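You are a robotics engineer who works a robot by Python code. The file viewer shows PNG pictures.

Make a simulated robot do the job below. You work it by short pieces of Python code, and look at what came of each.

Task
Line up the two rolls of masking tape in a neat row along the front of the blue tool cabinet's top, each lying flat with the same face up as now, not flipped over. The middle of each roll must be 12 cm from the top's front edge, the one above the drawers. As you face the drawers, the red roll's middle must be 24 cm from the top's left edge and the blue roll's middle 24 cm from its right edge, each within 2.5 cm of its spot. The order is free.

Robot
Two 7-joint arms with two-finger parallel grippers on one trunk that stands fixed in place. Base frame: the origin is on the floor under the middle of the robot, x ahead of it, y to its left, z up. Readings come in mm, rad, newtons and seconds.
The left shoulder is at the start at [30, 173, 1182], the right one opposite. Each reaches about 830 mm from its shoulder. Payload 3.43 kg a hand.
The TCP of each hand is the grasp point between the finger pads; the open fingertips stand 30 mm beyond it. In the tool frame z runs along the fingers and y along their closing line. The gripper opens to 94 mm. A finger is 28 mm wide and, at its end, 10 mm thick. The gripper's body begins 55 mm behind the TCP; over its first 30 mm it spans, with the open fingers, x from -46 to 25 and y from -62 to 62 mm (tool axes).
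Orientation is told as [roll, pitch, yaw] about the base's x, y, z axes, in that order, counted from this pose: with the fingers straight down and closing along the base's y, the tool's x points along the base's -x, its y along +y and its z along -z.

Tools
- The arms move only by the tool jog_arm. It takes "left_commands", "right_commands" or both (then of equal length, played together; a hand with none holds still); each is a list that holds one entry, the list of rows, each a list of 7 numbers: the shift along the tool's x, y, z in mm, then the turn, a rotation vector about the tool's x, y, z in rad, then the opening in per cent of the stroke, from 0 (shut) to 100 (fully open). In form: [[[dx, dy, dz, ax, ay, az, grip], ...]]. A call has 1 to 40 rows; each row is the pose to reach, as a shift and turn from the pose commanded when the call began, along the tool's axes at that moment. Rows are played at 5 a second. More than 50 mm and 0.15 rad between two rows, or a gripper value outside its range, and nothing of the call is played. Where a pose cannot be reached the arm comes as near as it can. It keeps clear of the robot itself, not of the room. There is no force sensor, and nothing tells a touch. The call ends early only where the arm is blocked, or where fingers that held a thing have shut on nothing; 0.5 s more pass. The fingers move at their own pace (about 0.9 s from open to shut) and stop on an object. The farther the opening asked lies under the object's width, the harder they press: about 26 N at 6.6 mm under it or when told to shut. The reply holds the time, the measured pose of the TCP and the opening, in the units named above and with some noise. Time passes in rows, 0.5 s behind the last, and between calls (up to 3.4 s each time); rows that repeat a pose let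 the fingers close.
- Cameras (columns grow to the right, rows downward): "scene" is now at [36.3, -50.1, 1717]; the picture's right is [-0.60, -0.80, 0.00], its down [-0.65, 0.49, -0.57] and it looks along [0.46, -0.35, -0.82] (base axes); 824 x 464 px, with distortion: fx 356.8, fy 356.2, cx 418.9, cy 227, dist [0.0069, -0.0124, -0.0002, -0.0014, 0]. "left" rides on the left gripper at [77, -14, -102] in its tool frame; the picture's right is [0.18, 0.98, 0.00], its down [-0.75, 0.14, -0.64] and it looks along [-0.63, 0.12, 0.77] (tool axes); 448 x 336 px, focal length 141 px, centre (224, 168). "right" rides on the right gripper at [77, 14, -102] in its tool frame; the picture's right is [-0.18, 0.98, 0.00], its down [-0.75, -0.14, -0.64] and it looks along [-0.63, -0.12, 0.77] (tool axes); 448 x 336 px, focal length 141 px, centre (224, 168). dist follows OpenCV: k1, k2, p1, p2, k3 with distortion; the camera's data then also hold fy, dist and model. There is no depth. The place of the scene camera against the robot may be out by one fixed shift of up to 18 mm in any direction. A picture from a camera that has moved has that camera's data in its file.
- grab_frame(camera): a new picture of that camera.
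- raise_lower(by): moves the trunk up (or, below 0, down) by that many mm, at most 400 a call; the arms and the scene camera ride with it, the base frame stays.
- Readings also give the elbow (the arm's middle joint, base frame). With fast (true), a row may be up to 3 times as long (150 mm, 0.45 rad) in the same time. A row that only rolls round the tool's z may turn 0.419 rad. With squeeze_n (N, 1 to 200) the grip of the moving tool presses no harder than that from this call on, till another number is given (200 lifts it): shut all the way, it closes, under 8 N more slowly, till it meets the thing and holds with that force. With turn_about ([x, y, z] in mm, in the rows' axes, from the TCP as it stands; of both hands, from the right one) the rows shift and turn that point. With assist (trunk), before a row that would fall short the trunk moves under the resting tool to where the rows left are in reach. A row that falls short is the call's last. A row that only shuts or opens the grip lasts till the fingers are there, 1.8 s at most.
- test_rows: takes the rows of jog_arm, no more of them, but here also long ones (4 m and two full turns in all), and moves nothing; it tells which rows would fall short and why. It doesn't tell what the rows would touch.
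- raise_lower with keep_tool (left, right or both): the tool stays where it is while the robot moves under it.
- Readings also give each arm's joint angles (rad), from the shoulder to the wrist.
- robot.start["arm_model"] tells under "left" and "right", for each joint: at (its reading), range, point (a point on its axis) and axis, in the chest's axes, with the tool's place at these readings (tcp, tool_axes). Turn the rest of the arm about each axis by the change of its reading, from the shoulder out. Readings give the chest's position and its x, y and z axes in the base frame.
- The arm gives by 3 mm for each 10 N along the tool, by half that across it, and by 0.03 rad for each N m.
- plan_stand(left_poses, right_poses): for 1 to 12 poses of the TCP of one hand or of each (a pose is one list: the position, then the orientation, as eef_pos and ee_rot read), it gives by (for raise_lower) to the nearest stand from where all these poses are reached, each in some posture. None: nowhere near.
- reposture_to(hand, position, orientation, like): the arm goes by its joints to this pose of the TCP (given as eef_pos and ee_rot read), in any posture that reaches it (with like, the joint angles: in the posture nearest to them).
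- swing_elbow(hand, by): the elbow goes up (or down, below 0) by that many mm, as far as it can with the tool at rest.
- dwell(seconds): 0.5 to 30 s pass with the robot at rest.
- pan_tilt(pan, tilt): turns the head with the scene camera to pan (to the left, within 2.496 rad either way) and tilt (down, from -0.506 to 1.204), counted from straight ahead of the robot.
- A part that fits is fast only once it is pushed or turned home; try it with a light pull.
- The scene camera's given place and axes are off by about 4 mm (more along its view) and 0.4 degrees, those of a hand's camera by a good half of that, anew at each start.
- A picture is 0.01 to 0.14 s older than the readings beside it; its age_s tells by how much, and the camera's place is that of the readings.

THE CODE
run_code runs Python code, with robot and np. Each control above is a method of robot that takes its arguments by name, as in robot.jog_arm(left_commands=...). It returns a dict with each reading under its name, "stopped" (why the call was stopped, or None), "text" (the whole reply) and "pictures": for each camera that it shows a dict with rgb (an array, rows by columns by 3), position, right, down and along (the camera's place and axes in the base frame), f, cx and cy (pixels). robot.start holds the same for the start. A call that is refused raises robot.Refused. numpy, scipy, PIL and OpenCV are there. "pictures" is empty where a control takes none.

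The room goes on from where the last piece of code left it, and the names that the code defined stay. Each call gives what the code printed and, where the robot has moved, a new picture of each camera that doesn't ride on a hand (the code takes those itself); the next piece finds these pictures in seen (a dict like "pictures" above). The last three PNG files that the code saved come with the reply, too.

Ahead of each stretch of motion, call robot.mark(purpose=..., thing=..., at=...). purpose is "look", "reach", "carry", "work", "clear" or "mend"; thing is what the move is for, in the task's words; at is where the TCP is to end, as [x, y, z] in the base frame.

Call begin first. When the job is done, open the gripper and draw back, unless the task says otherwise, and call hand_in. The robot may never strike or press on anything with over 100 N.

Request:
begin()

```text
The code runs in /workdir/runs/start0.
t: 0.0
left_eef_pos: [423.0, -76.8, 1253.9]
left_ee_rot: [0.001, 0.0, 0.0]
left_grip_width: 94.1
left_joint angles: [-0.693, 0.635, 0.01, 1.271, -0.272, 1.471, 0.761]
left_elbow: [201.0, 123.6, 1455.7]
right_eef_pos: [147.8, -525.3, 1219.6]
right_ee_rot: [0.001, 0.0, 0.0]
right_grip_width: 94.1
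right_joint angles: [0.923, -0.187, -0.169, 1.791, -0.201, 1.227, -1.056]
right_elbow: [12.2, -269.0, 1492.8]
trunk travel left (down, up): [-299.0, 111.0]
chest position: [-0.4, -0.6, 1183.1]
chest axes: [[1.0, 0.0, 0.0], [0.0, 1.0, 0.0], [0.0, 0.0, 1.0]]
head pan, tilt: [-0.646, 0.96]
at 0 s; pictures: scene
```

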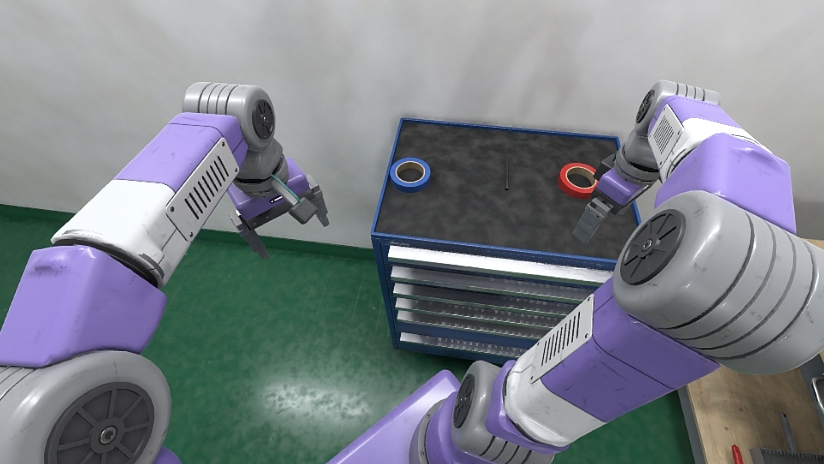

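```python
import cv2
from PIL import Image
s=robot.start
print(s.keys())
for k,v in s.items():
    if k not in('pictures','text'): print(k,v)
p=s['pictures']['scene']
print({k:v for k,v in p.items() if k!='rgb'})
def up(p,name,box=None,sc=3):
    im=Image.fromarray(p['rgb'])
    if box: im=im.crop(box)
    im=im.resize((im.width*sc,im.height*sc),Image.BICUBIC); im.save(name)
up(p,'scene0.png',(350,100,690,310),4)
L=robot.grab_frame(camera='left');R=robot.grab_frame(camera='right')
print(L.keys())
l0=L['pictures']['left'];r0=R['pictures']['right']
for q in(l0,r0):print({k:v for k,v in q.items() if k!='rgb'})
up(l0,'l0.png',sc=2);up(r0,'r0.png',sc=2)
```

```text
dict_keys(['stopped', 'text', 't', 'left_eef_pos', 'left_ee_rot', 'left_grip_width', 'left_joint angles', 'left_elbow', 'right_eef_pos', 'right_ee_rot', 'right_grip_width', 'right_joint angles', 'right_elbow', 'trunk travel left (down, up)', 'chest position', 'chest axes', 'head pan, tilt', 'pictures', 'arm_model'])
stopped None
t 0.0
left_eef_pos [423.0, -76.8, 1253.9]
left_ee_rot [0.001, 0.0, 0.0]
left_grip_width 94.1
left_joint angles [-0.693, 0.635, 0.01, 1.271, -0.272, 1.471, 0.761]
left_elbow [201.0, 123.6, 1455.7]
right_eef_pos [147.8, -525.3, 1219.6]
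right_ee_rot [0.001, 0.0, 0.0]
right_grip_width 94.1
right_joint angles [0.923, -0.187, -0.169, 1.791, -0.201, 1.227, -1.056]
right_elbow [12.2, -269.0, 1492.8]
trunk travel left (down, up) [-299.0, 111.0]
chest position [-0.4, -0.6, 1183.1]
chest axes [[1.0, 0.0, 0.0], [0.0, 1.0, 0.0], [0.0, 0.0, 1.0]]
head pan, tilt [-0.646, 0.96]
arm_model {'left': {'at': [-0.69272, 0.636, 0.01012, 1.26973, -0.27245, 1.47114, 0.76096], 'range': [[-2.25147, 2.25147], [-1.46608, 2.05949], [-2.56563, 2.56563], [0.03491, 2.56563], [-2.86234, 2.86234], [-2.00713, 2.00713], [-3.00197, 3.00197]], 'point': [[30.0, 119.2, -148.5], [30.0, 173.4, 0.0], [74.2, 165.7, 85.7], [199.1, 122.9, 272.1], [276.8, 62.1, 296.7], [422.6, -76.7, 276.6], [422.6, -76.7, 206.6]], 'axis': [[0.0, 0.3429, 0.9394], [0.6386, 0.7229, -0.2639], [-0.4571, 0.0804, -0.8858], [0.6448, 0.7159, -0.2677], [-0.7206, 0.6862, 0.0994], [0.6896, 0.7242, 0.0], [-0.0001, 0.0001, 1.0]], 'slides': [False, False, False, False, False, False, False], 'tcp': [422.6, -76.8, 71.6], 'tool_axes': [[-1.0, -0.0001, -0.0001], [-0.0001, 1.0, -0.0001], [0.0001, -0.0001, -1.0]]}, 'right': {'at': [0.9238, -0.18692, -0.1693, 1.79071, -0.20089, 1.22697, -1.05662], 'range': [[-2.25147, 2.25147], [-1.46608, 2.05949], [-2.56563, 2.56563], [0.03491, 2.56563], [-2.86234, 2.86234], [-2.00713, 2.00713], [-3.00197, 3.00197]], 'point': [[30.0, -119.2, -148.5], [30.0, -173.4, 0.0], [19.2, -192.6, 94.2], [9.8, -268.5, 309.4], [53.5, -360.3, 310.1], [147.2, -526.2, 241.9], [147.2, -526.2, 171.9]], 'axis': [[0.0, 0.3429, -0.9394], [0.7979, 0.5663, 0.2067], [-0.112, -0.1976, 0.9739], [0.8863, 0.4233, 0.1879], [0.463, -0.8198, -0.3371], [0.8707, 0.4918, 0.0], [0.0001, 0.0, -1.0]], 'slides': [False, False, False, False, False, False, False], 'tcp': [147.2, -526.2, 36.9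], 'tool_axes': [[-1.0, 0.0, -0.0001], [0.0, 1.0, 0.0], [0.0001, 0.0, -1.0]]}}
{'position': array([  36.3,  -50.1, 1717. ]), 'right': array([-0.6023, -0.7982,  0.    ]), 'down': array([-0.6542,  0.4936, -0.5731]), 'along': array([ 0.4575, -0.3452, -0.8195]), 'f': 356.8, 'cx': 418.9, 'cy': 227.0, 'fy': 356.2, 'dist': array([ 0.0069, -0.0124, -0.0002, -0.0014,  0.    ]), 'model': 'radial', 'age_s': 0.051}
dict_keys(['stopped', 'text', 'taken', 'pictures'])
{'position': array([ 345.2,  -90.5, 1355.1]), 'right': array([-1.839e-01,  9.830e-01, -2.000e-04]), 'down': array([0.7534, 0.1411, 0.6423]), 'along': array([ 0.6313,  0.1179, -0.7665]), 'f': 141.3, 'cx': 224.0, 'cy': 168.0, 'age_s': 0.022}
{'position': array([  70.7, -512.7, 1322.1]), 'right': array([1.838e-01, 9.830e-01, 4.000e-04]), 'down': array([ 0.7537, -0.1411,  0.6419]), 'along': array([ 0.6311, -0.1177, -0.7668]), 'f': 141.3, 'cx': 224.0, 'cy': 168.0, 'age_s': 0.047}
at 0 s; pictures: scene0.png, l0.png, r0.png
```

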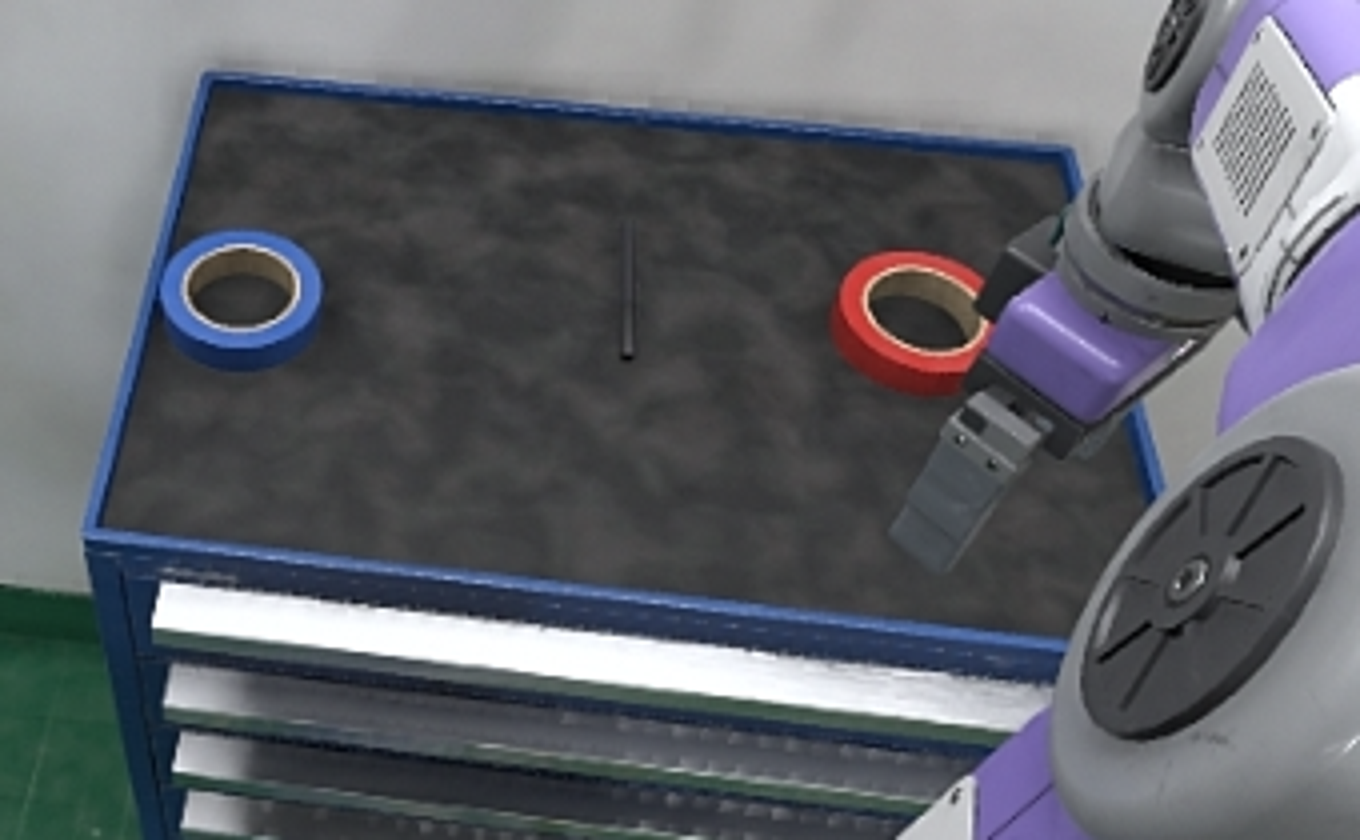

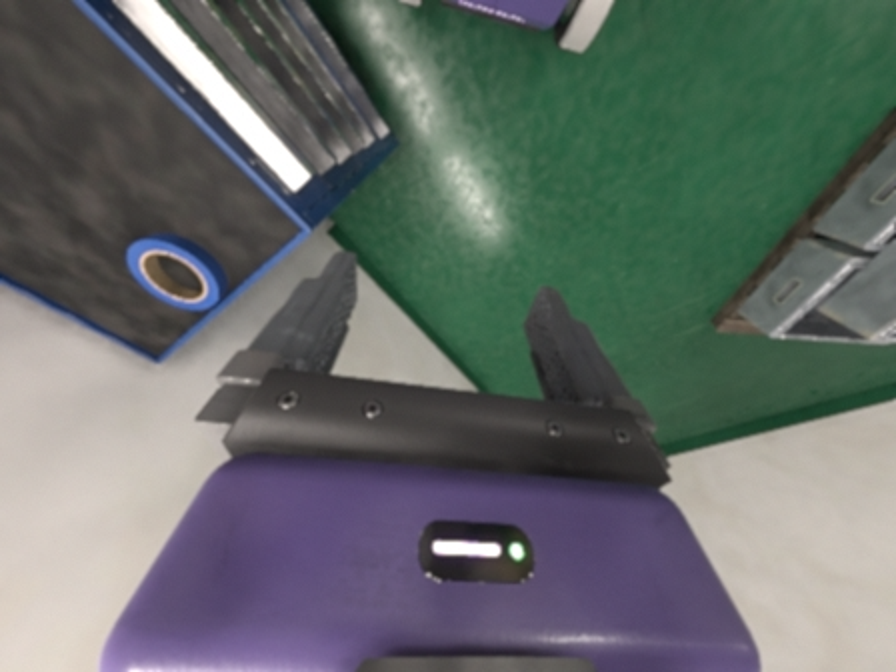

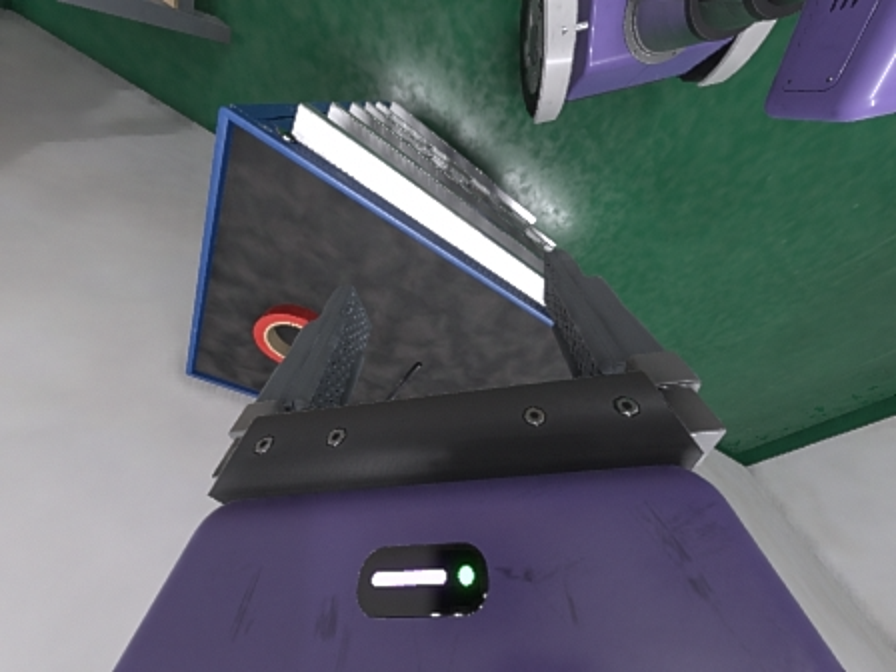

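```python
s0=p
def ray(c,u,v):
    if 'dist' in c:
        K=np.array([[c['f'],0,c['cx']],[0,c['fy'],c['cy']],[0,0,1]])
        x,y=cv2.undistortPoints(np.array([[[u,v]]],float),K,c['dist'])[0,0]
    else: x,y=(u-c['cx'])/c['f'],(v-c['cy'])/c['f']
    d=x*c['right']+y*c['down']+c['along']
    return np.array(c['position'],float),d/np.linalg.norm(d)
def onz(c,u,v,z):
    o,d=ray(c,u,v);return o+d*(z-o[2])/d[2]
def proj(c,P):
    P=np.atleast_2d(P)-c['position']
    X=np.stack([P@c['right'],P@c['down'],P@c['along']],1)
    K=np.array([[c['f'],0,c['cx']],[0,c.get('fy',c['f']),c['cy']],[0,0,1]])
    return cv2.projectPoints(X,np.zeros(3),np.zeros(3),K,c.get('dist',np.zeros(5)))[0][:,0]
def tri(obs):
    A=np.zeros((3,3));b=np.zeros(3);rs=[ray(*o) for o in obs]
    for o,d in rs:
        M=np.eye(3)-np.outer(d,d);A+=M;b+=M@o
    P=np.linalg.solve(A,b)
    return P,[np.linalg.norm(np.cross(P-o,d)) for o,d in rs]
def tiles(lst,name,h=16,sc=12):
    ims=[]
    for c,u,v in lst:
        u=int(round(u));v=int(round(v))
        im=np.array(Image.fromarray(c['rgb']).crop((u-h,v-h,u+h,v+h)).resize((2*h*sc,2*h*sc),Image.BICUBIC))
        cv2.putText(im,f'{u-h},{v-h}',(2,16),0,0.6,(255,255,0),2)
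        ims.append(im)
    while len(ims)%4: ims.append(np.zeros_like(ims[0]))
    Image.fromarray(np.vstack([np.hstack(ims[i:i+4]) for i in range(0,len(ims),4)])).save(name)
tiles([(s0,372,234),(s0,401,119),(s0,618,137),(l0,154,115),(l0,80,180),(r0,111,54),(r0,94,187)],'t.png')
for o in ([(s0,371,234),(l0,155,115)],[(s0,400.5,117.5),(l0,79,181)],[(s0,618,136),(r0,92.5,187)],[(s0,410,171.5),(l0,86,137)]):
    print(tri(o))
```

```text
(array([ 526.86522461, -262.74331657,  939.81032702]), [np.float64(1.2345967981772863), np.float64(1.2345967981770973)])
(array([ 854.57569444, -592.04921104,  951.5626585 ]), [np.float64(1.261075206938508), np.float64(1.2610752069386149)])
(array([  348.87358718, -1038.83951132,   986.42252314]), [np.float64(4.422623549326064), np.float64(4.422623549326066)])
(array([ 618.28214534, -458.28860911,  974.33034547]), [np.float64(1.7453876911479715), np.float64(1.7453876911478752)])
at 0 s; pictures: t.png
```

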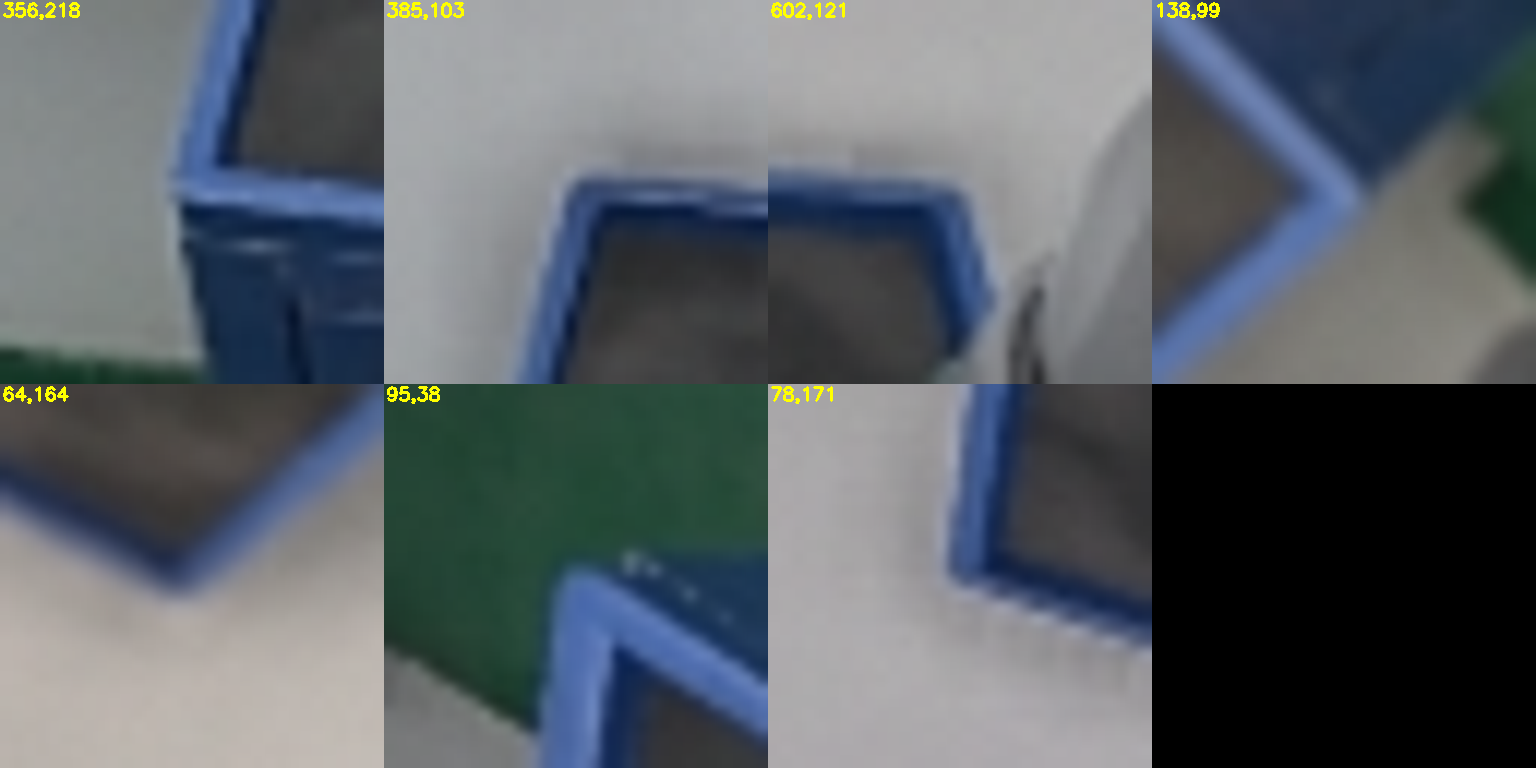

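```python
tiles([(s0,410,174),(s0,578,180),(l0,88,136),(r0,144,166)],'t.png',h=28,sc=7)
tiles([(s0,507,173),(r0,202,191),(s0,600,255),(r0,264,156),(l0,38,16),(l0,14,146),(r0,122,194),(s0,637,215)],'t2.png',h=20,sc=10)
```

```text
at 0 s; pictures: t.png, t2.png
```

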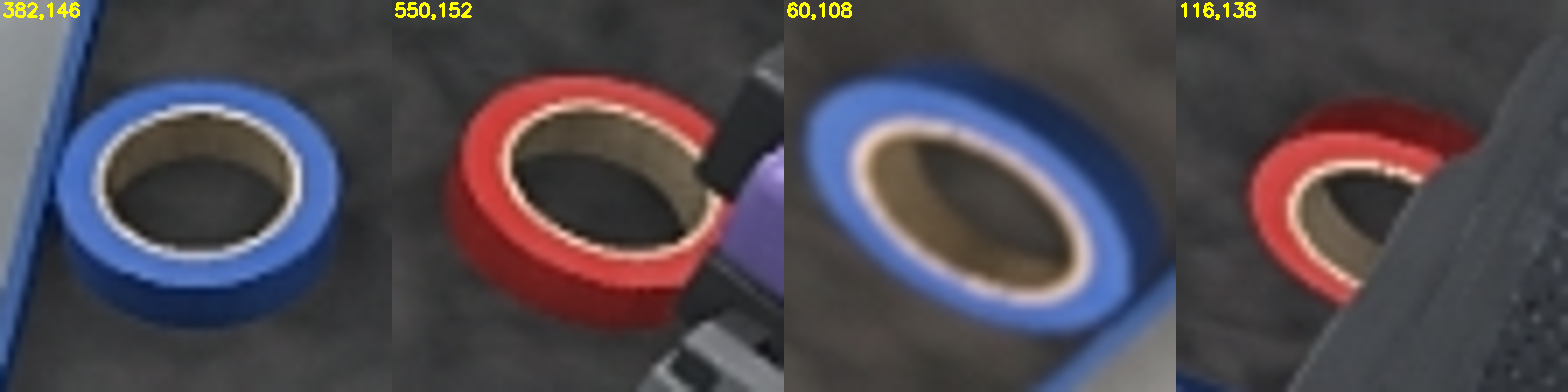

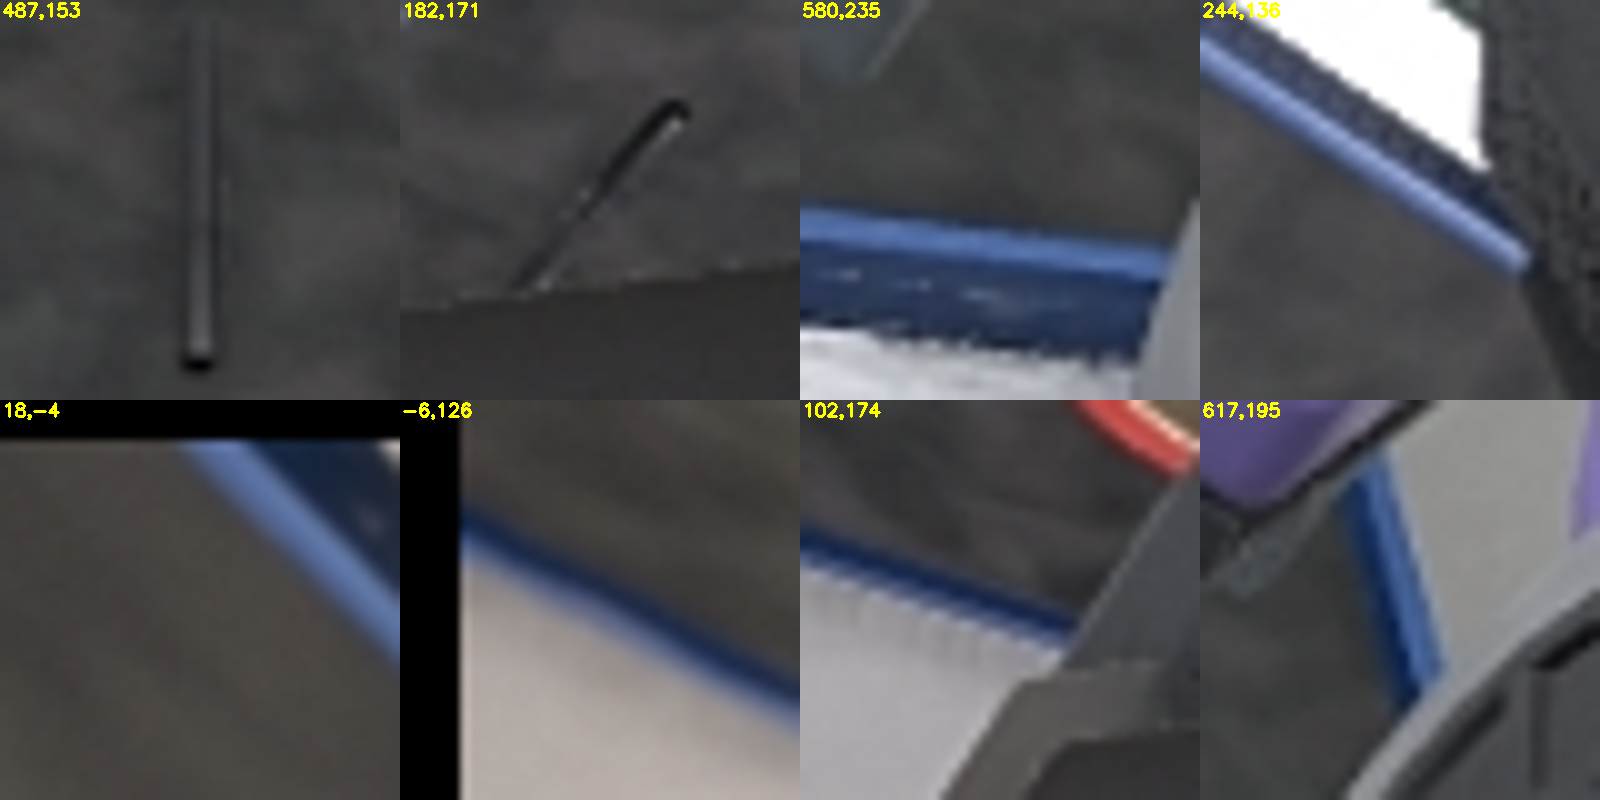

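```python
from scipy.optimize import least_squares
from scipy.spatial.transform import Rotation as Rot
from scipy.ndimage import map_coordinates
cams={'s0':(s0,'s'),'l0':(l0,'l'),'r0':(r0,'r')}
corner_obs=[('s0','FL',370.3,234.4),('s0','BL',400.5,117.7),('s0','BR',618.2,136.5),('l0','FL',155.9,115.7),('l0','BL',79,182.2),('r0','FR',110.1,52.9),('r0','BR',92.9,187.6)]
edge_obs=[('s0','F',580,258.6),('s0','F',615,262.7),('r0','F',244,139),('r0','F',276,160.3),('l0','F',42,0),('l0','F',58,16),('l0','B',0,141.2),('l0','B',34,159.8),('r0','B',102,190.5),('r0','B',128,199.7),('s0','R',636.2,201),('s0','R',641.7,222)]
def T(x0,y0,ox,pts,sc=7): return [(x0+(a-ox)/sc,y0+b/sc) for a,b in pts]
ring_obs=[]
def addring(cam,roll,kind,pts):
    for u,v in pts: ring_obs.append((cam,roll,kind,u,v))
# bright core ring by ridge search
def ridge(c,cu,cv,rmin,rmax,angs):
    g=c['rgb'].astype(float).min(2);out=[]
    for a in np.radians(angs):
        r=np.arange(rmin,rmax,0.1);u=cu+r*np.cos(a);v=cv+r*np.sin(a)
        val=map_coordinates(g,[v-.5,u-.5],order=3);i=val.argmax()
        if 0<i<len(r)-1: out.append((u[i],v[i]))
    return out
addring('s0','b','core',ridge(s0,410.4,172,7,18,range(0,360,30)))
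addring('s0','r','core',ridge(s0,581.5,177.5,7,19,range(60,301,30)))
addring('l0','b','core',ridge(l0,86.5,138,7,21,range(0,360,30)))
addring('r0','r','core',T(116,138,1176,[(1297,203),(1315,174),(1355,163),(1400,171),(1308,243),(1345,277)]))
addring('s0','b','top',T(382,146,0,[(200,79),(341,180),(57,185),(200,288),(100,110),(305,115)]))
addring('s0','b','bot',T(382,146,0,[(200,330),(120,308),(290,302)]))
addring('s0','r','top',T(550,152,392,[(580,74),(462,150),(640,288),(520,240),(680,100)]))
addring('s0','r','bot',T(550,152,392,[(630,330),(520,298),(460,238)]))
addring('l0','b','top',T(60,108,784,[(806,140),(890,78),(1040,335),(1130,280),(880,262),(1030,140)]))
addring('l0','b','bot',T(60,108,784,[(950,58),(1080,115),(1150,205)]))
addring('r0','r','top',T(116,138,1176,[(1249,195),(1345,131),(1290,270),(1430,152)]))
addring('r0','r','bot',T(116,138,1176,[(1380,97),(1450,115)]))
def adj(c,d):
    A=np.stack([c['right'],c['down'],c['along']],1)
    q=dict(c);q['position']=c['position']+A@d[:3]
    A=A@Rot.from_rotvec(d[3:6]).as_matrix()
    q['right'],q['down'],q['along']=A.T;return q
def unpack(x):
    m=dict(FL=np.array([x[0],x[1],x[2]]),th=x[3],W=x[4],D=x[5],b=x[6:8],r=x[8:10],zt=x[10],z0=x[11],Ro=x[12],Rc=x[13])
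    m['eb']=np.array([np.cos(x[3]),np.sin(x[3]),0]);m['er']=np.array([np.sin(x[3]),-np.cos(x[3]),0])
    m['FR']=m['FL']+m['er']*x[4];m['BL']=m['FL']+m['eb']*x[5];m['BR']=m['FR']+m['eb']*x[5]
    m['d']={'s':x[14:20],'l':x[20:26],'r':x[26:32]}
    m['c']={k:adj(c,m['d'][t]) for k,(c,t) in cams.items()}
    return m
def res(x):
    m=unpack(x);r=[]
    for c,k,u,v in corner_obs: r+=list((proj(m['c'][c],m[k])[0]-[u,v])/0.6)
    for c,k,u,v in edge_obs:
        a,b={'F':('FL','FR'),'B':('BL','BR'),'R':('FR','BR'),'L':('FL','BL')}[k]
        o,d=ray(m['c'][c],u,v);n=np.cross(m[a]-o,m[b]-o);n/=np.linalg.norm(n)
        r.append(n@d*m['c'][c]['f']/0.6)
    for c,ro,k,u,v in ring_obs:
        C=m['c'][c];P=onz(C,u,v,m['z0'] if k=='bot' else m['zt'])
        e=np.linalg.norm(P[:2]-m[ro])-(m['Rc'] if k=='core' else m['Ro'])
        r.append(e/max(0.8,((P-C['position'])@C['along'])/C['f']*0.8))
    r+=list(x[14:17]/9)+list(x[17:20]/0.005)+list(x[20:23]/2)+list(x[23:26]/0.004)+list(x[26:29]/2)+list(x[29:32]/0.004)
    return np.array(r)
x0=np.r_[527,-263,950,-0.8,750,460,618,-458,300,-800,975,945,58,40,np.zeros(18)]
def fit(x0):
    f=least_squares(res,x0,x_scale='jac',loss='soft_l1');sd=np.sqrt(np.diag(np.linalg.inv(f.jac.T@f.jac)))
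    np.set_printoptions(precision=3,suppress=True,linewidth=150)
    for n,a,b in zip('FLx FLy zrim th W D bx by rx ry zt z0 Ro Rc'.split(),f.x,sd):print(n,round(a,3),'+-',round(b,3))
    print(f.x[14:].reshape(3,6),np.sqrt(np.mean(f.fun**2)),np.abs(f.fun).max())
    return f.x
xf=fit(x0);m=unpack(xf)
def targets(m): return m['FL']+120*m['eb']+240*m['er'],m['FR']+120*m['eb']-240*m['er']
print([m[k] for k in('FL','FR','BL','BR')],targets(m))
def cab(P):
    d=np.r_[P[:2],0]-m['FL'];return np.array([d@m['er'],d@m['eb']])
print(cab(m['b']),cab(m['r']))
for uv in[(506.8,189.3),(507.2,155)]:
    P=onz(m['c']['s0'],*uv,m['z0']+4);print(P,cab(P))
print(tri([(m['c']['s0'],506.8,189.3),(m['c']['r0'],209.8,181.7)]))
```

```text
FLx 512.513 +- 3.633
FLy -245.282 +- 2.407
zrim 974.12 +- 5.38
th -0.783 +- 0.003
W 678.205 +- 5.751
D 457.766 +- 5.376
bx 613.926 +- 4.407
by -443.5 +- 3.436
rx 312.958 +- 2.962
ry -805.441 +- 5.427
zt 988.279 +- 4.642
z0 964.611 +- 5.02
Ro 56.838 +- 0.747
Rc 39.774 +- 0.511
[[-8.101 -0.355  4.705  0.    -0.002  0.001]
 [-0.089  0.248 -0.215 -0.     0.    -0.002]
 [-0.143 -0.365 -0.088  0.001  0.     0.002]] 0.3758112366996182 1.2600130675155363
[array([ 512.513, -245.282,  974.12 ]), array([  34.134, -726.026,  974.12 ]), array([ 836.999, -568.172,  974.12 ]), array([  358.62 , -1048.916,   974.12 ])] (array([ 428.288, -500.049,  974.12 ]), array([ 288.482, -640.546,  974.12 ]))
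[ 68.974 211.702] [537.826 253.661]
[ 416.038 -626.863  968.611] [338.533 200.766]
[ 511.066 -723.732  968.611] [340.169 336.455]
(array([ 417.741, -629.631,  964.51 ]), [np.float64(0.40979608849623017), np.float64(0.40979608849627247)])
at 0 s; pictures: none, as the robot has not moved
```

```python
R0=np.diag([-1.,1,-1])
def Rm(rpy): return Rot.from_euler('xyz',rpy).as_matrix()@R0
cur=dict(p=np.array(s['right_eef_pos'],float),R=Rm([0,0,0]),g=100.)
def row(p,R,g):
    return [float(a) for a in np.r_[cur['R'].T@(p-cur['p']),Rot.from_matrix(cur['R'].T@R).as_rotvec(),g]]
def grasp(C,z0,yaw,lean,side,clr=3.5):
    f=np.array([np.cos(yaw),np.sin(yaw),0]);n=side*np.array([-np.sin(yaw),np.cos(yaw),0])
    h=clr+30*np.cos(lean)+14*np.sin(lean)
    a=30*np.sin(lean)-14*np.cos(lean)-(24-clr)*np.tan(lean);b=30*np.sin(lean)+14*np.cos(lean)
    return np.r_[C[:2],z0+h]+45.5*n-f*(a+b)/2,Rm([0,-lean,yaw])
tr,tb=targets(m)
for lean in(22,26,30):
    for yaw in(-40,):
        P,Rg=grasp(m['r'],m['z0'],np.radians(yaw),np.radians(lean),1)
        P2,_=grasp(tr,m['z0'],np.radians(yaw),np.radians(lean),1)
        P3,Rb=grasp(m['b'],m['z0'],np.radians(-52),np.radians(20),-1)
        P4,_=grasp(tb,m['z0'],np.radians(-52),np.radians(20),-1)
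        Z=np.array([0,0,70.])
        rows=[row(a,b,60) for a,b in[(P+Z,Rg),(P,Rg),(P+Z,Rg),(P2+Z,Rg),(P2,Rg),(P2+Z,Rg),(P3+Z,Rb),(P3,Rb),(P3+Z,Rb),(P4+Z,Rb),(P4,Rb),(P4+2*Z,Rb)]]
        t=robot.test_rows(right_commands=[rows])
        print(lean,yaw,P,np.linalg.norm(P-205*Rg[:,2]-[30,-173.4,1183]),np.linalg.norm(P3-205*Rb[:,2]-[30,-173.4,1183]),t['text'])
```

```text
22 -40 [ 336.768 -766.024 1001.171] 597.2234432632001 554.5354833713415 every row is in reach
26 -40 [ 335.96  -765.346 1001.212] 584.4494312488744 554.5354833713415 every row is in reach
30 -40 [ 335.248 -764.748 1001.092] 572.3072000088156 554.5354833713415 every row is in reach
at 0 s; pictures: scene
```

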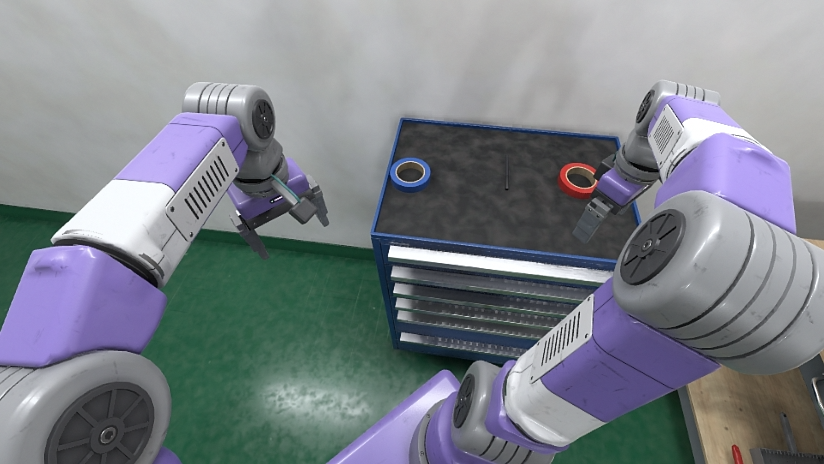

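```python
from scipy.interpolate import PchipInterpolator
def bez(pts,n=400):
    pts=np.array(pts,float);t=np.linspace(0,1,n)[:,None,None];q=np.repeat(pts[None],n,0)
    while q.shape[1]>1:q=q[:,:-1]*(1-t)+q[:,1:]*t
    return q[:,0]
def seg(curve,Ra,Rb,ga,gb,n,rwin=(0,1)):
    d=np.r_[0,np.cumsum(np.linalg.norm(np.diff(curve,axis=0),axis=1))];out=[]
    rv=Rot.from_matrix(Ra.T@Rb).as_rotvec()
    for i in range(1,n+1):
        u=i/n;u=u*u*(3-2*u)
        P=np.array([np.interp(u*d[-1],d,curve[:,k]) for k in range(3)])
        w=np.clip((u-rwin[0])/(rwin[1]-rwin[0]),0,1)
        out.append((P,Ra@Rot.from_rotvec(rv*w).as_matrix(),ga+(gb-ga)*w))
    return out
def play(poses,**kw):
    global last
    last=robot.jog_arm(right_commands=[[row(*q) for q in poses]],**kw)
    cur['p'],cur['R'],cur['g']=poses[-1]
    print(last['stopped']);print(last['text']);print('aim',cur['p'],'err',np.array(last['right_eef_pos'])-cur['p'])
    return last
yawR,leanR=np.radians(-40),np.radians(22)
P,Rg=grasp(m['r'],m['z0'],yawR,leanR,1)
pre=P-65*Rg[:,2]
robot.mark(purpose='reach',thing='red roll of masking tape',at=P.round(1).tolist())
play(seg(bez([cur['p'],pre-90*Rg[:,2],pre]),cur['R'],Rg,100,60,13))
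r1=robot.grab_frame(camera='right')['pictures']['right'];up(r1,'r1.png',sc=3)
s1=robot.grab_frame(camera='scene')['pictures']['scene']
```

```text
None
t: 3.0
left_eef_pos: [423.0, -76.7, 1254.0]
left_ee_rot: [0.001, 0.0, 0.0]
left_grip_width: 94.1
left_joint angles: [-0.693, 0.635, 0.01, 1.271, -0.272, 1.471, 0.761]
left_elbow: [201.0, 123.6, 1455.7]
right_eef_pos: [317.8, -752.1, 1059.9]
right_ee_rot: [-0.003, -0.381, -0.697]
right_grip_width: 56.8
right_joint angles: [1.005, 0.675, -0.229, 0.976, 0.225, 0.848, -0.583]
right_elbow: [144.8, -437.4, 1328.6]
right joints allow a turn about the tool's z of: [3.84, -2.793]
trunk travel left (down, up): [-299.0, 111.0]
chest position: [-0.4, -0.6, 1183.1]
chest axes: [[1.0, 0.0, 0.0], [0.0, 1.0, 0.0], [0.0, 0.0, 1.0]]
head pan, tilt: [-0.646, 0.96]
aim [ 318.116 -750.373 1061.438] err [-0.316 -1.727 -1.538]
at 3 s; pictures: scene, r1.png
```

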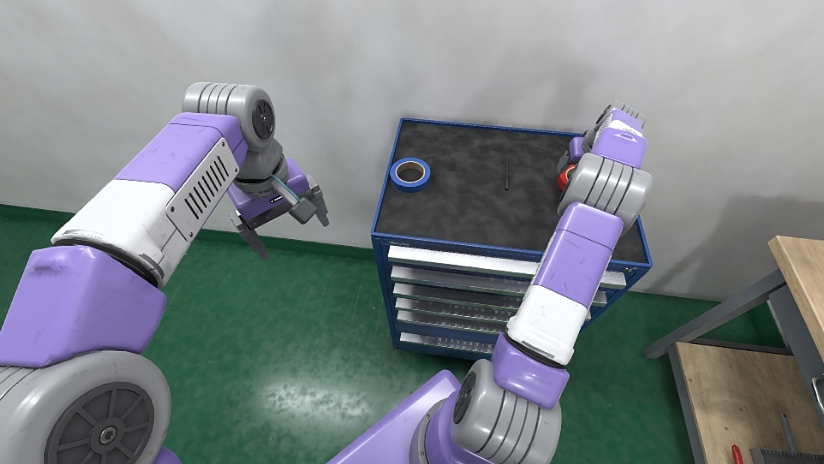

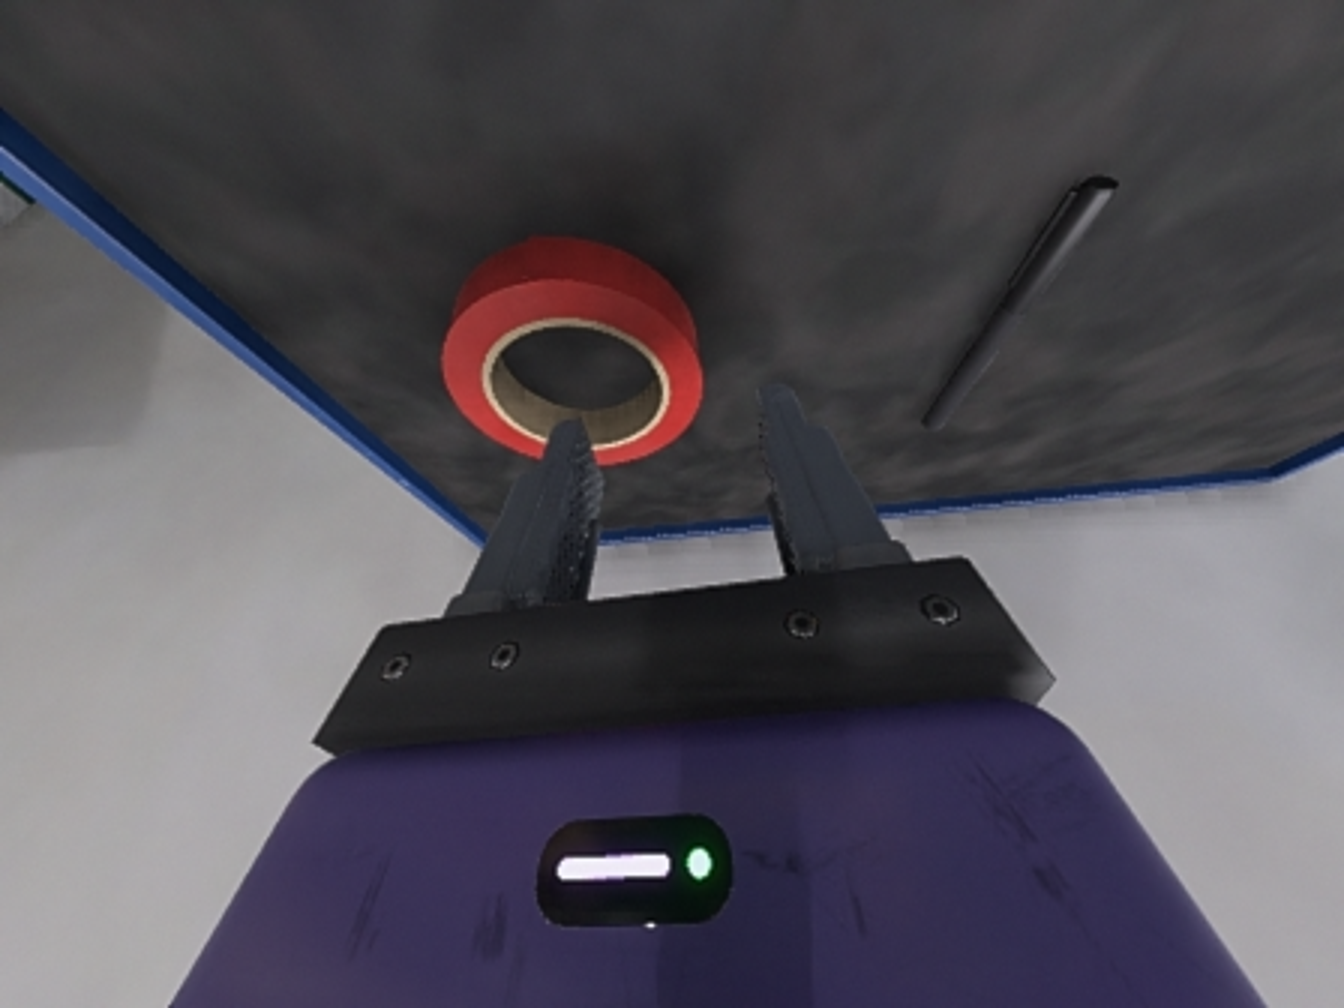

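```python
cams['r1']=(r1,'r');cams['s1']=(s1,'s')
D3=lambda pts:[(a/3,b/3) for a,b in pts]
addring('r1','r','core',ridge(r1,191.5,128,15,36,[0,30,50,140,160,180,210,240,270,300,330]))
addring('r1','r','top',D3([(442,360),(703,382),(560,279),(610,465),(480,428),(672,441)]))
addring('r1','r','bot',D3([(555,236),(640,260),(490,257)]))
xf=fit(xf);m=unpack(xf)
def overlay(k,name,sc=3,box=None,extra=()):
    c=m['c'][k];im=np.array(Image.fromarray(c['rgb']).resize((c['rgb'].shape[1]*sc,c['rgb'].shape[0]*sc),Image.BICUBIC))
    pts=[]
    for a,b in(('FL','FR'),('FR','BR'),('BR','BL'),('BL','FL')):pts+=list(np.linspace(m[a],m[b],40))
    an=np.radians(np.arange(0,360,10))
    for C in [m['r'],m['b']]+list(extra):
        for r_,z in((m['Ro'],m['zt']),(m['Rc'],m['zt']),(m['Ro'],m['z0'])):pts+=list(np.c_[C[0]+r_*np.cos(an),C[1]+r_*np.sin(an),z+0*an])
    pts=np.array(pts);pts=pts[(pts-c['position'])@c['along']>20]
    for u,v in proj(c,pts):cv2.circle(im,(int(u*sc),int(v*sc)),1,(0,255,0),-1)
    im=Image.fromarray(im)
    if box: im=im.crop([b*sc for b in box])
    im.save(name)
overlay('r1','o.png')
tiles([(s1,650,265),(r1,425,160),(r1,16,66),(r1,150,175)],'t.png')
print(proj(m['c']['s1'],m['FR']))
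print(tri([(m['c']['s0'],506.8,189.3),(m['c']['r0'],209.8,181.7),(m['c']['r1'],1100/3,183/3)]))
```

```text
FLx 512.784 +- 3.318
FLy -244.928 +- 2.406
zrim 973.309 +- 4.997
th -0.782 +- 0.003
W 677.529 +- 4.962
D 457.294 +- 4.9
bx 614.104 +- 2.791
by -442.868 +- 2.343
rx 313.804 +- 1.436
ry -804.318 +- 2.213
zt 987.686 +- 2.564
z0 963.454 +- 2.818
Ro 56.633 +- 0.585
Rc 39.619 +- 0.393
[[-8.508 -0.159  6.4    0.    -0.002  0.001]
 [ 0.023  0.2    0.099  0.     0.001 -0.002]
 [ 0.322  0.292  0.663  0.002  0.001  0.002]] 0.39629265017831333 1.3265625185117247
[[653.74  266.777]]
(array([ 416.054, -626.48 ,  967.601]), [np.float64(0.6923008738397352), np.float64(1.3138186628546293), np.float64(0.7711741147048553)])
at 3 s; pictures: o.png, t.png
```

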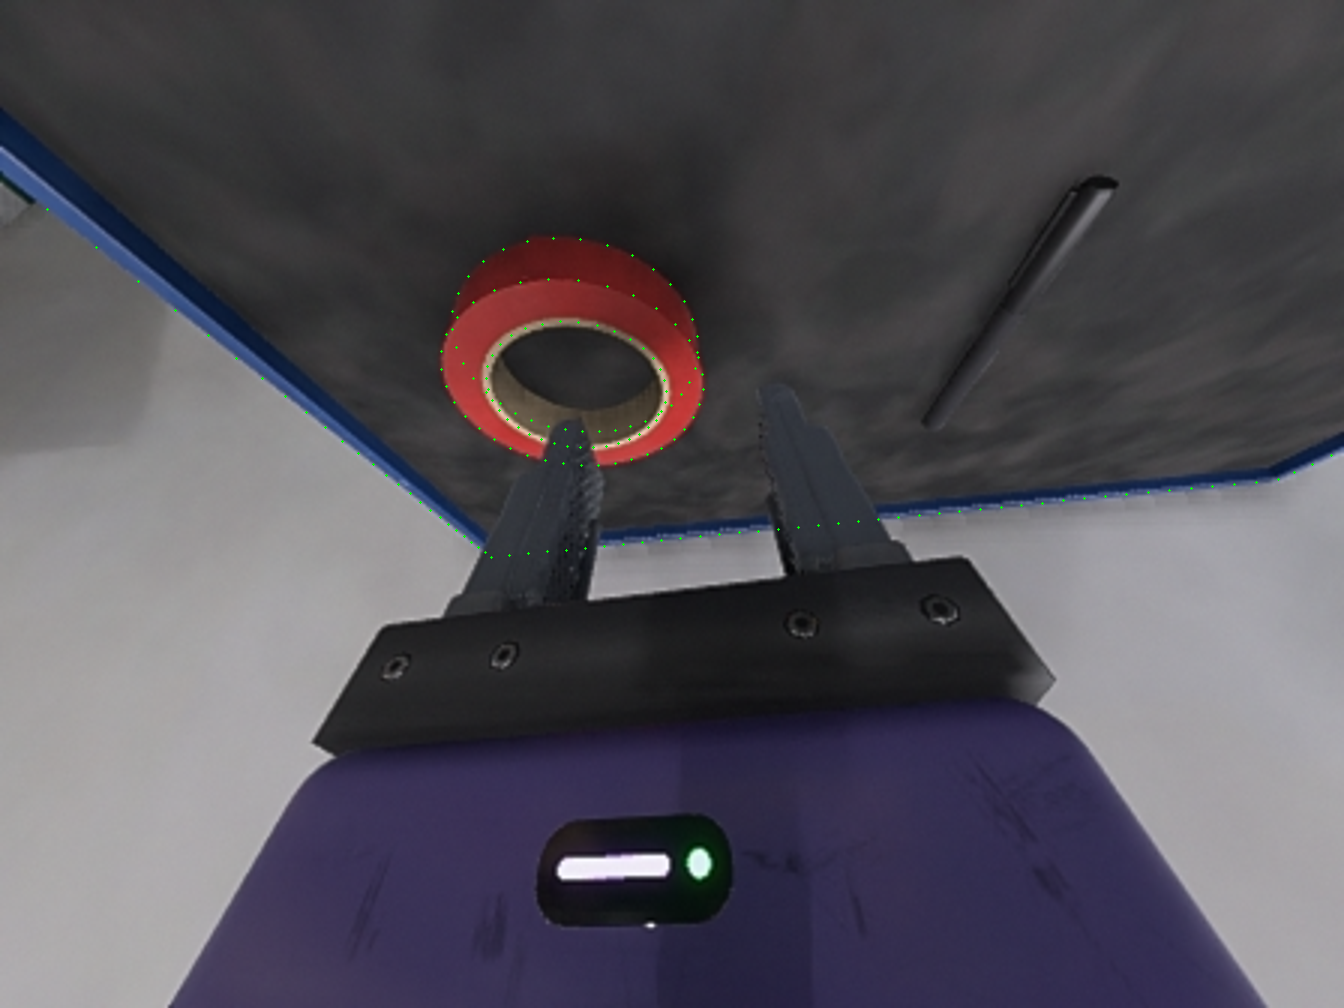

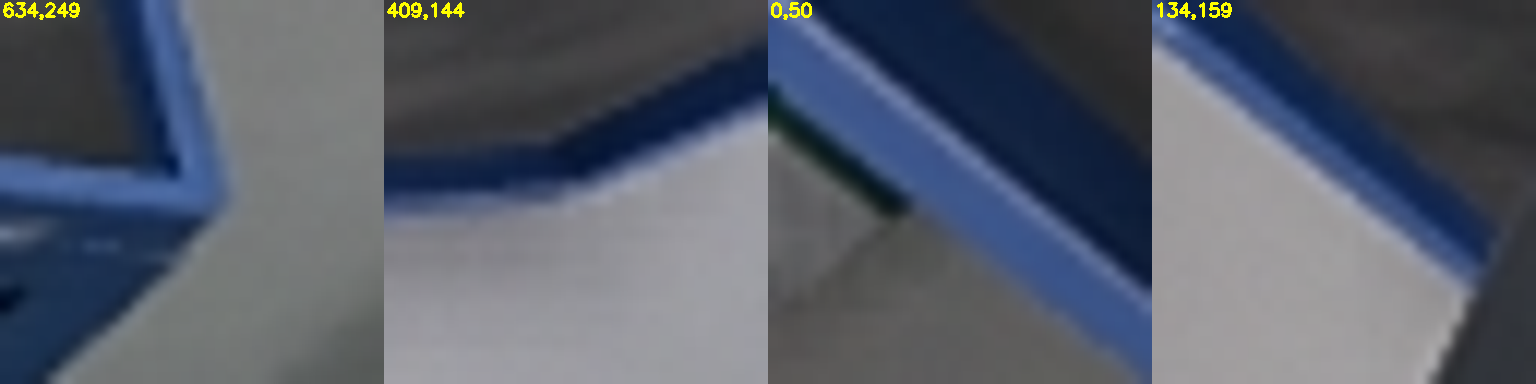

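```python
corner_obs+=[('s1','FR',653.3,266.7),('r1','BL',424.3,161.2)]
edge_obs+=[('r1','R',0,57),('r1','R',31,82),('r1','R',134,162.7),('r1','R',160,183)]
xf=fit(xf);m=unpack(xf)
P,Rg=grasp(m['r'],m['z0'],yawR,leanR,1,clr=5)
P=P+[0.3,1.3,0]
robot.mark(purpose='reach',thing='red roll of masking tape',at=P.round(1).tolist())
play(seg(bez([cur['p'],P+[0,0,25]-10*Rg[:,2],P]),Rg,Rg,60,60,6)+[(P,Rg,0)])
gR=np.array(last['right_eef_pos'])
r2=robot.grab_frame(camera='right')['pictures']['right'];cams['r2']=(r2,'r');m=unpack(xf);overlay('r2','o.png')
```

```text
FLx 513.313 +- 2.53
FLy -245.39 +- 2.136
zrim 972.704 +- 2.613
th -0.784 +- 0.003
W 677.939 +- 3.669
D 459.054 +- 2.397
bx 614.082 +- 2.744
by -443.193 +- 2.314
rx 313.542 +- 1.353
ry -804.046 +- 2.037
zt 987.813 +- 2.49
z0 963.571 +- 2.748
Ro 56.577 +- 0.572
Rc 39.584 +- 0.383
[[-8.005 -0.002  5.803  0.    -0.003  0.002]
 [ 0.012  0.247  0.075 -0.     0.001 -0.002]
 [ 0.336  0.131  0.579  0.002  0.002  0.001]] 0.4103476309600196 1.3721474798775435
None
t: 5.5
left_eef_pos: [423.0, -76.7, 1253.9]
left_ee_rot: [0.001, 0.0, 0.0]
left_grip_width: 94.1
left_joint angles: [-0.693, 0.635, 0.01, 1.271, -0.272, 1.471, 0.761]
left_elbow: [201.0, 123.6, 1455.7]
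right_eef_pos: [336.5, -762.2, 1001.8]
right_ee_rot: [-0.003, -0.383, -0.697]
right_grip_width: 19.8
right_joint angles: [1.026, 0.843, -0.213, 0.84, 0.239, 0.815, -0.576]
right_elbow: [158.0, -457.5, 1280.6]
right joints allow a turn about the tool's z of: [3.84, -2.793]
trunk travel left (down, up): [-299.0, 111.0]
chest position: [-0.4, -0.5, 1183.1]
chest axes: [[1.0, 0.0, 0.0], [0.0, 1.0, -0.0001], [0.0, 0.0001, 1.0]]
head pan, tilt: [-0.646, 0.96]
aim [ 337.42  -763.134 1001.631] err [-0.92   0.934  0.169]
at 6 s; pictures: scene, o.png
```

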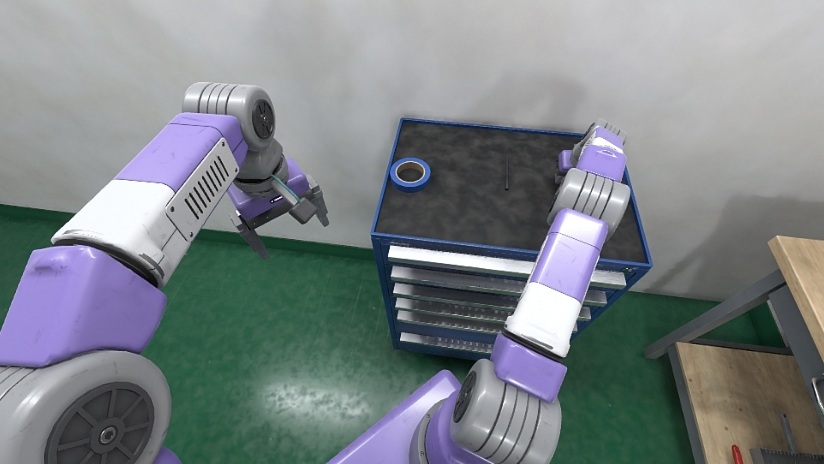

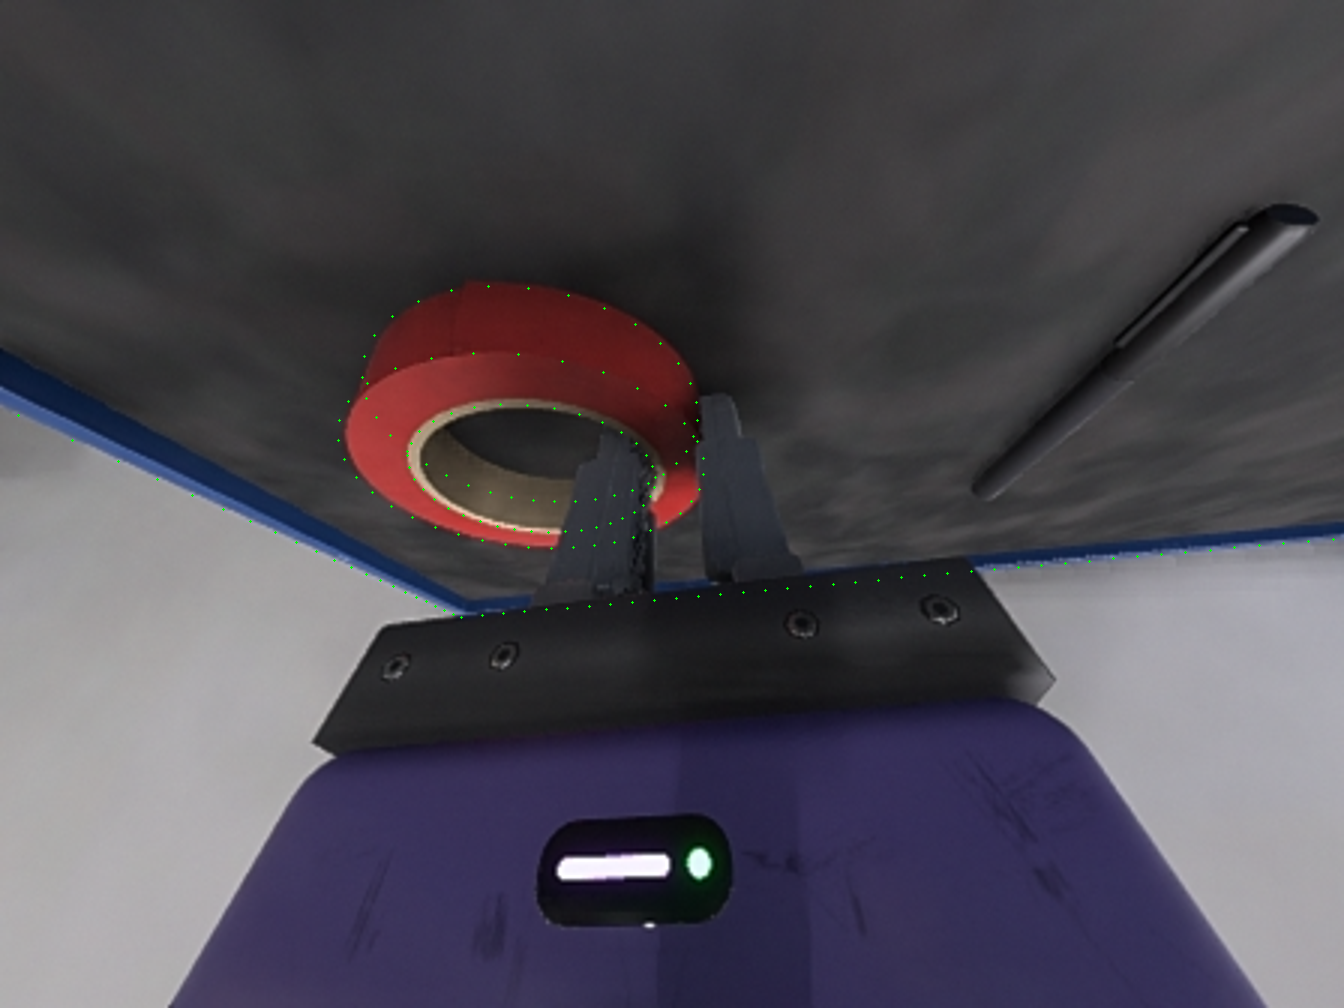

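```python
tr,tb=targets(m)
offR=np.r_[m['r'],0]+1.0*Rg[:,1]-np.r_[gR[:2],0]
P2=np.r_[tr[:2],cur['p'][2]-0.3]-offR
Z=np.array([0,0,1.])
def arc(A,B,h): return bez([A,A+h*Z,A+h*Z,B+h*Z,B+h*Z,B])
robot.mark(purpose='carry',thing='red roll of masking tape',at=P2.round(1).tolist())
play(seg(arc(cur['p'],P2,70),Rg,Rg,0,0,18))
r3=robot.grab_frame(camera='right')['pictures']['right'];cams['r3']=(r3,'r')
l3=robot.grab_frame(camera='left')['pictures']['left'];cams['l3']=(l3,'l')
m=unpack(xf);overlay('r3','o.png',extra=[tr]);overlay('l3','o2.png',extra=[tr],box=(0,0,224,200),sc=4)
```

```text
stopped in row 8 (right hand): the held thing left the tool; the commanded pose is now the measured one
t: 7.5
left_eef_pos: [422.9, -77.1, 1253.8]
left_ee_rot: [0.001, 0.0, 0.0]
left_grip_width: 94.1
left_joint angles: [-0.693, 0.635, 0.01, 1.271, -0.272, 1.471, 0.761]
left_elbow: [201.0, 123.6, 1455.7]
right_eef_pos: [376.7, -660.2, 1066.7]
right_ee_rot: [-0.003, -0.383, -0.697]
right_grip_width: 0.0
right_joint angles: [0.723, 0.513, -0.312, 1.347, 0.103, 0.644, -0.363]
right_elbow: [164.8, -387.2, 1384.7]
right joints allow a turn about the tool's z of: [3.84, -3.142]
trunk travel left (down, up): [-299.0, 111.0]
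chest position: [-0.5, -1.0, 1183.1]
chest axes: [[1.0, 0.0, 0.0001], [0.0, 1.0, 0.0004], [-0.0001, -0.0004, 1.0]]
head pan, tilt: [-0.646, 0.96]
stopped in row 8 (right hand): the held thing left the tool; the commanded pose is now the measured one
aim [ 451.257 -459.029 1001.331] err [ -74.557 -201.171   65.369]
at 8 s; pictures: scene, o.png, o2.png
```

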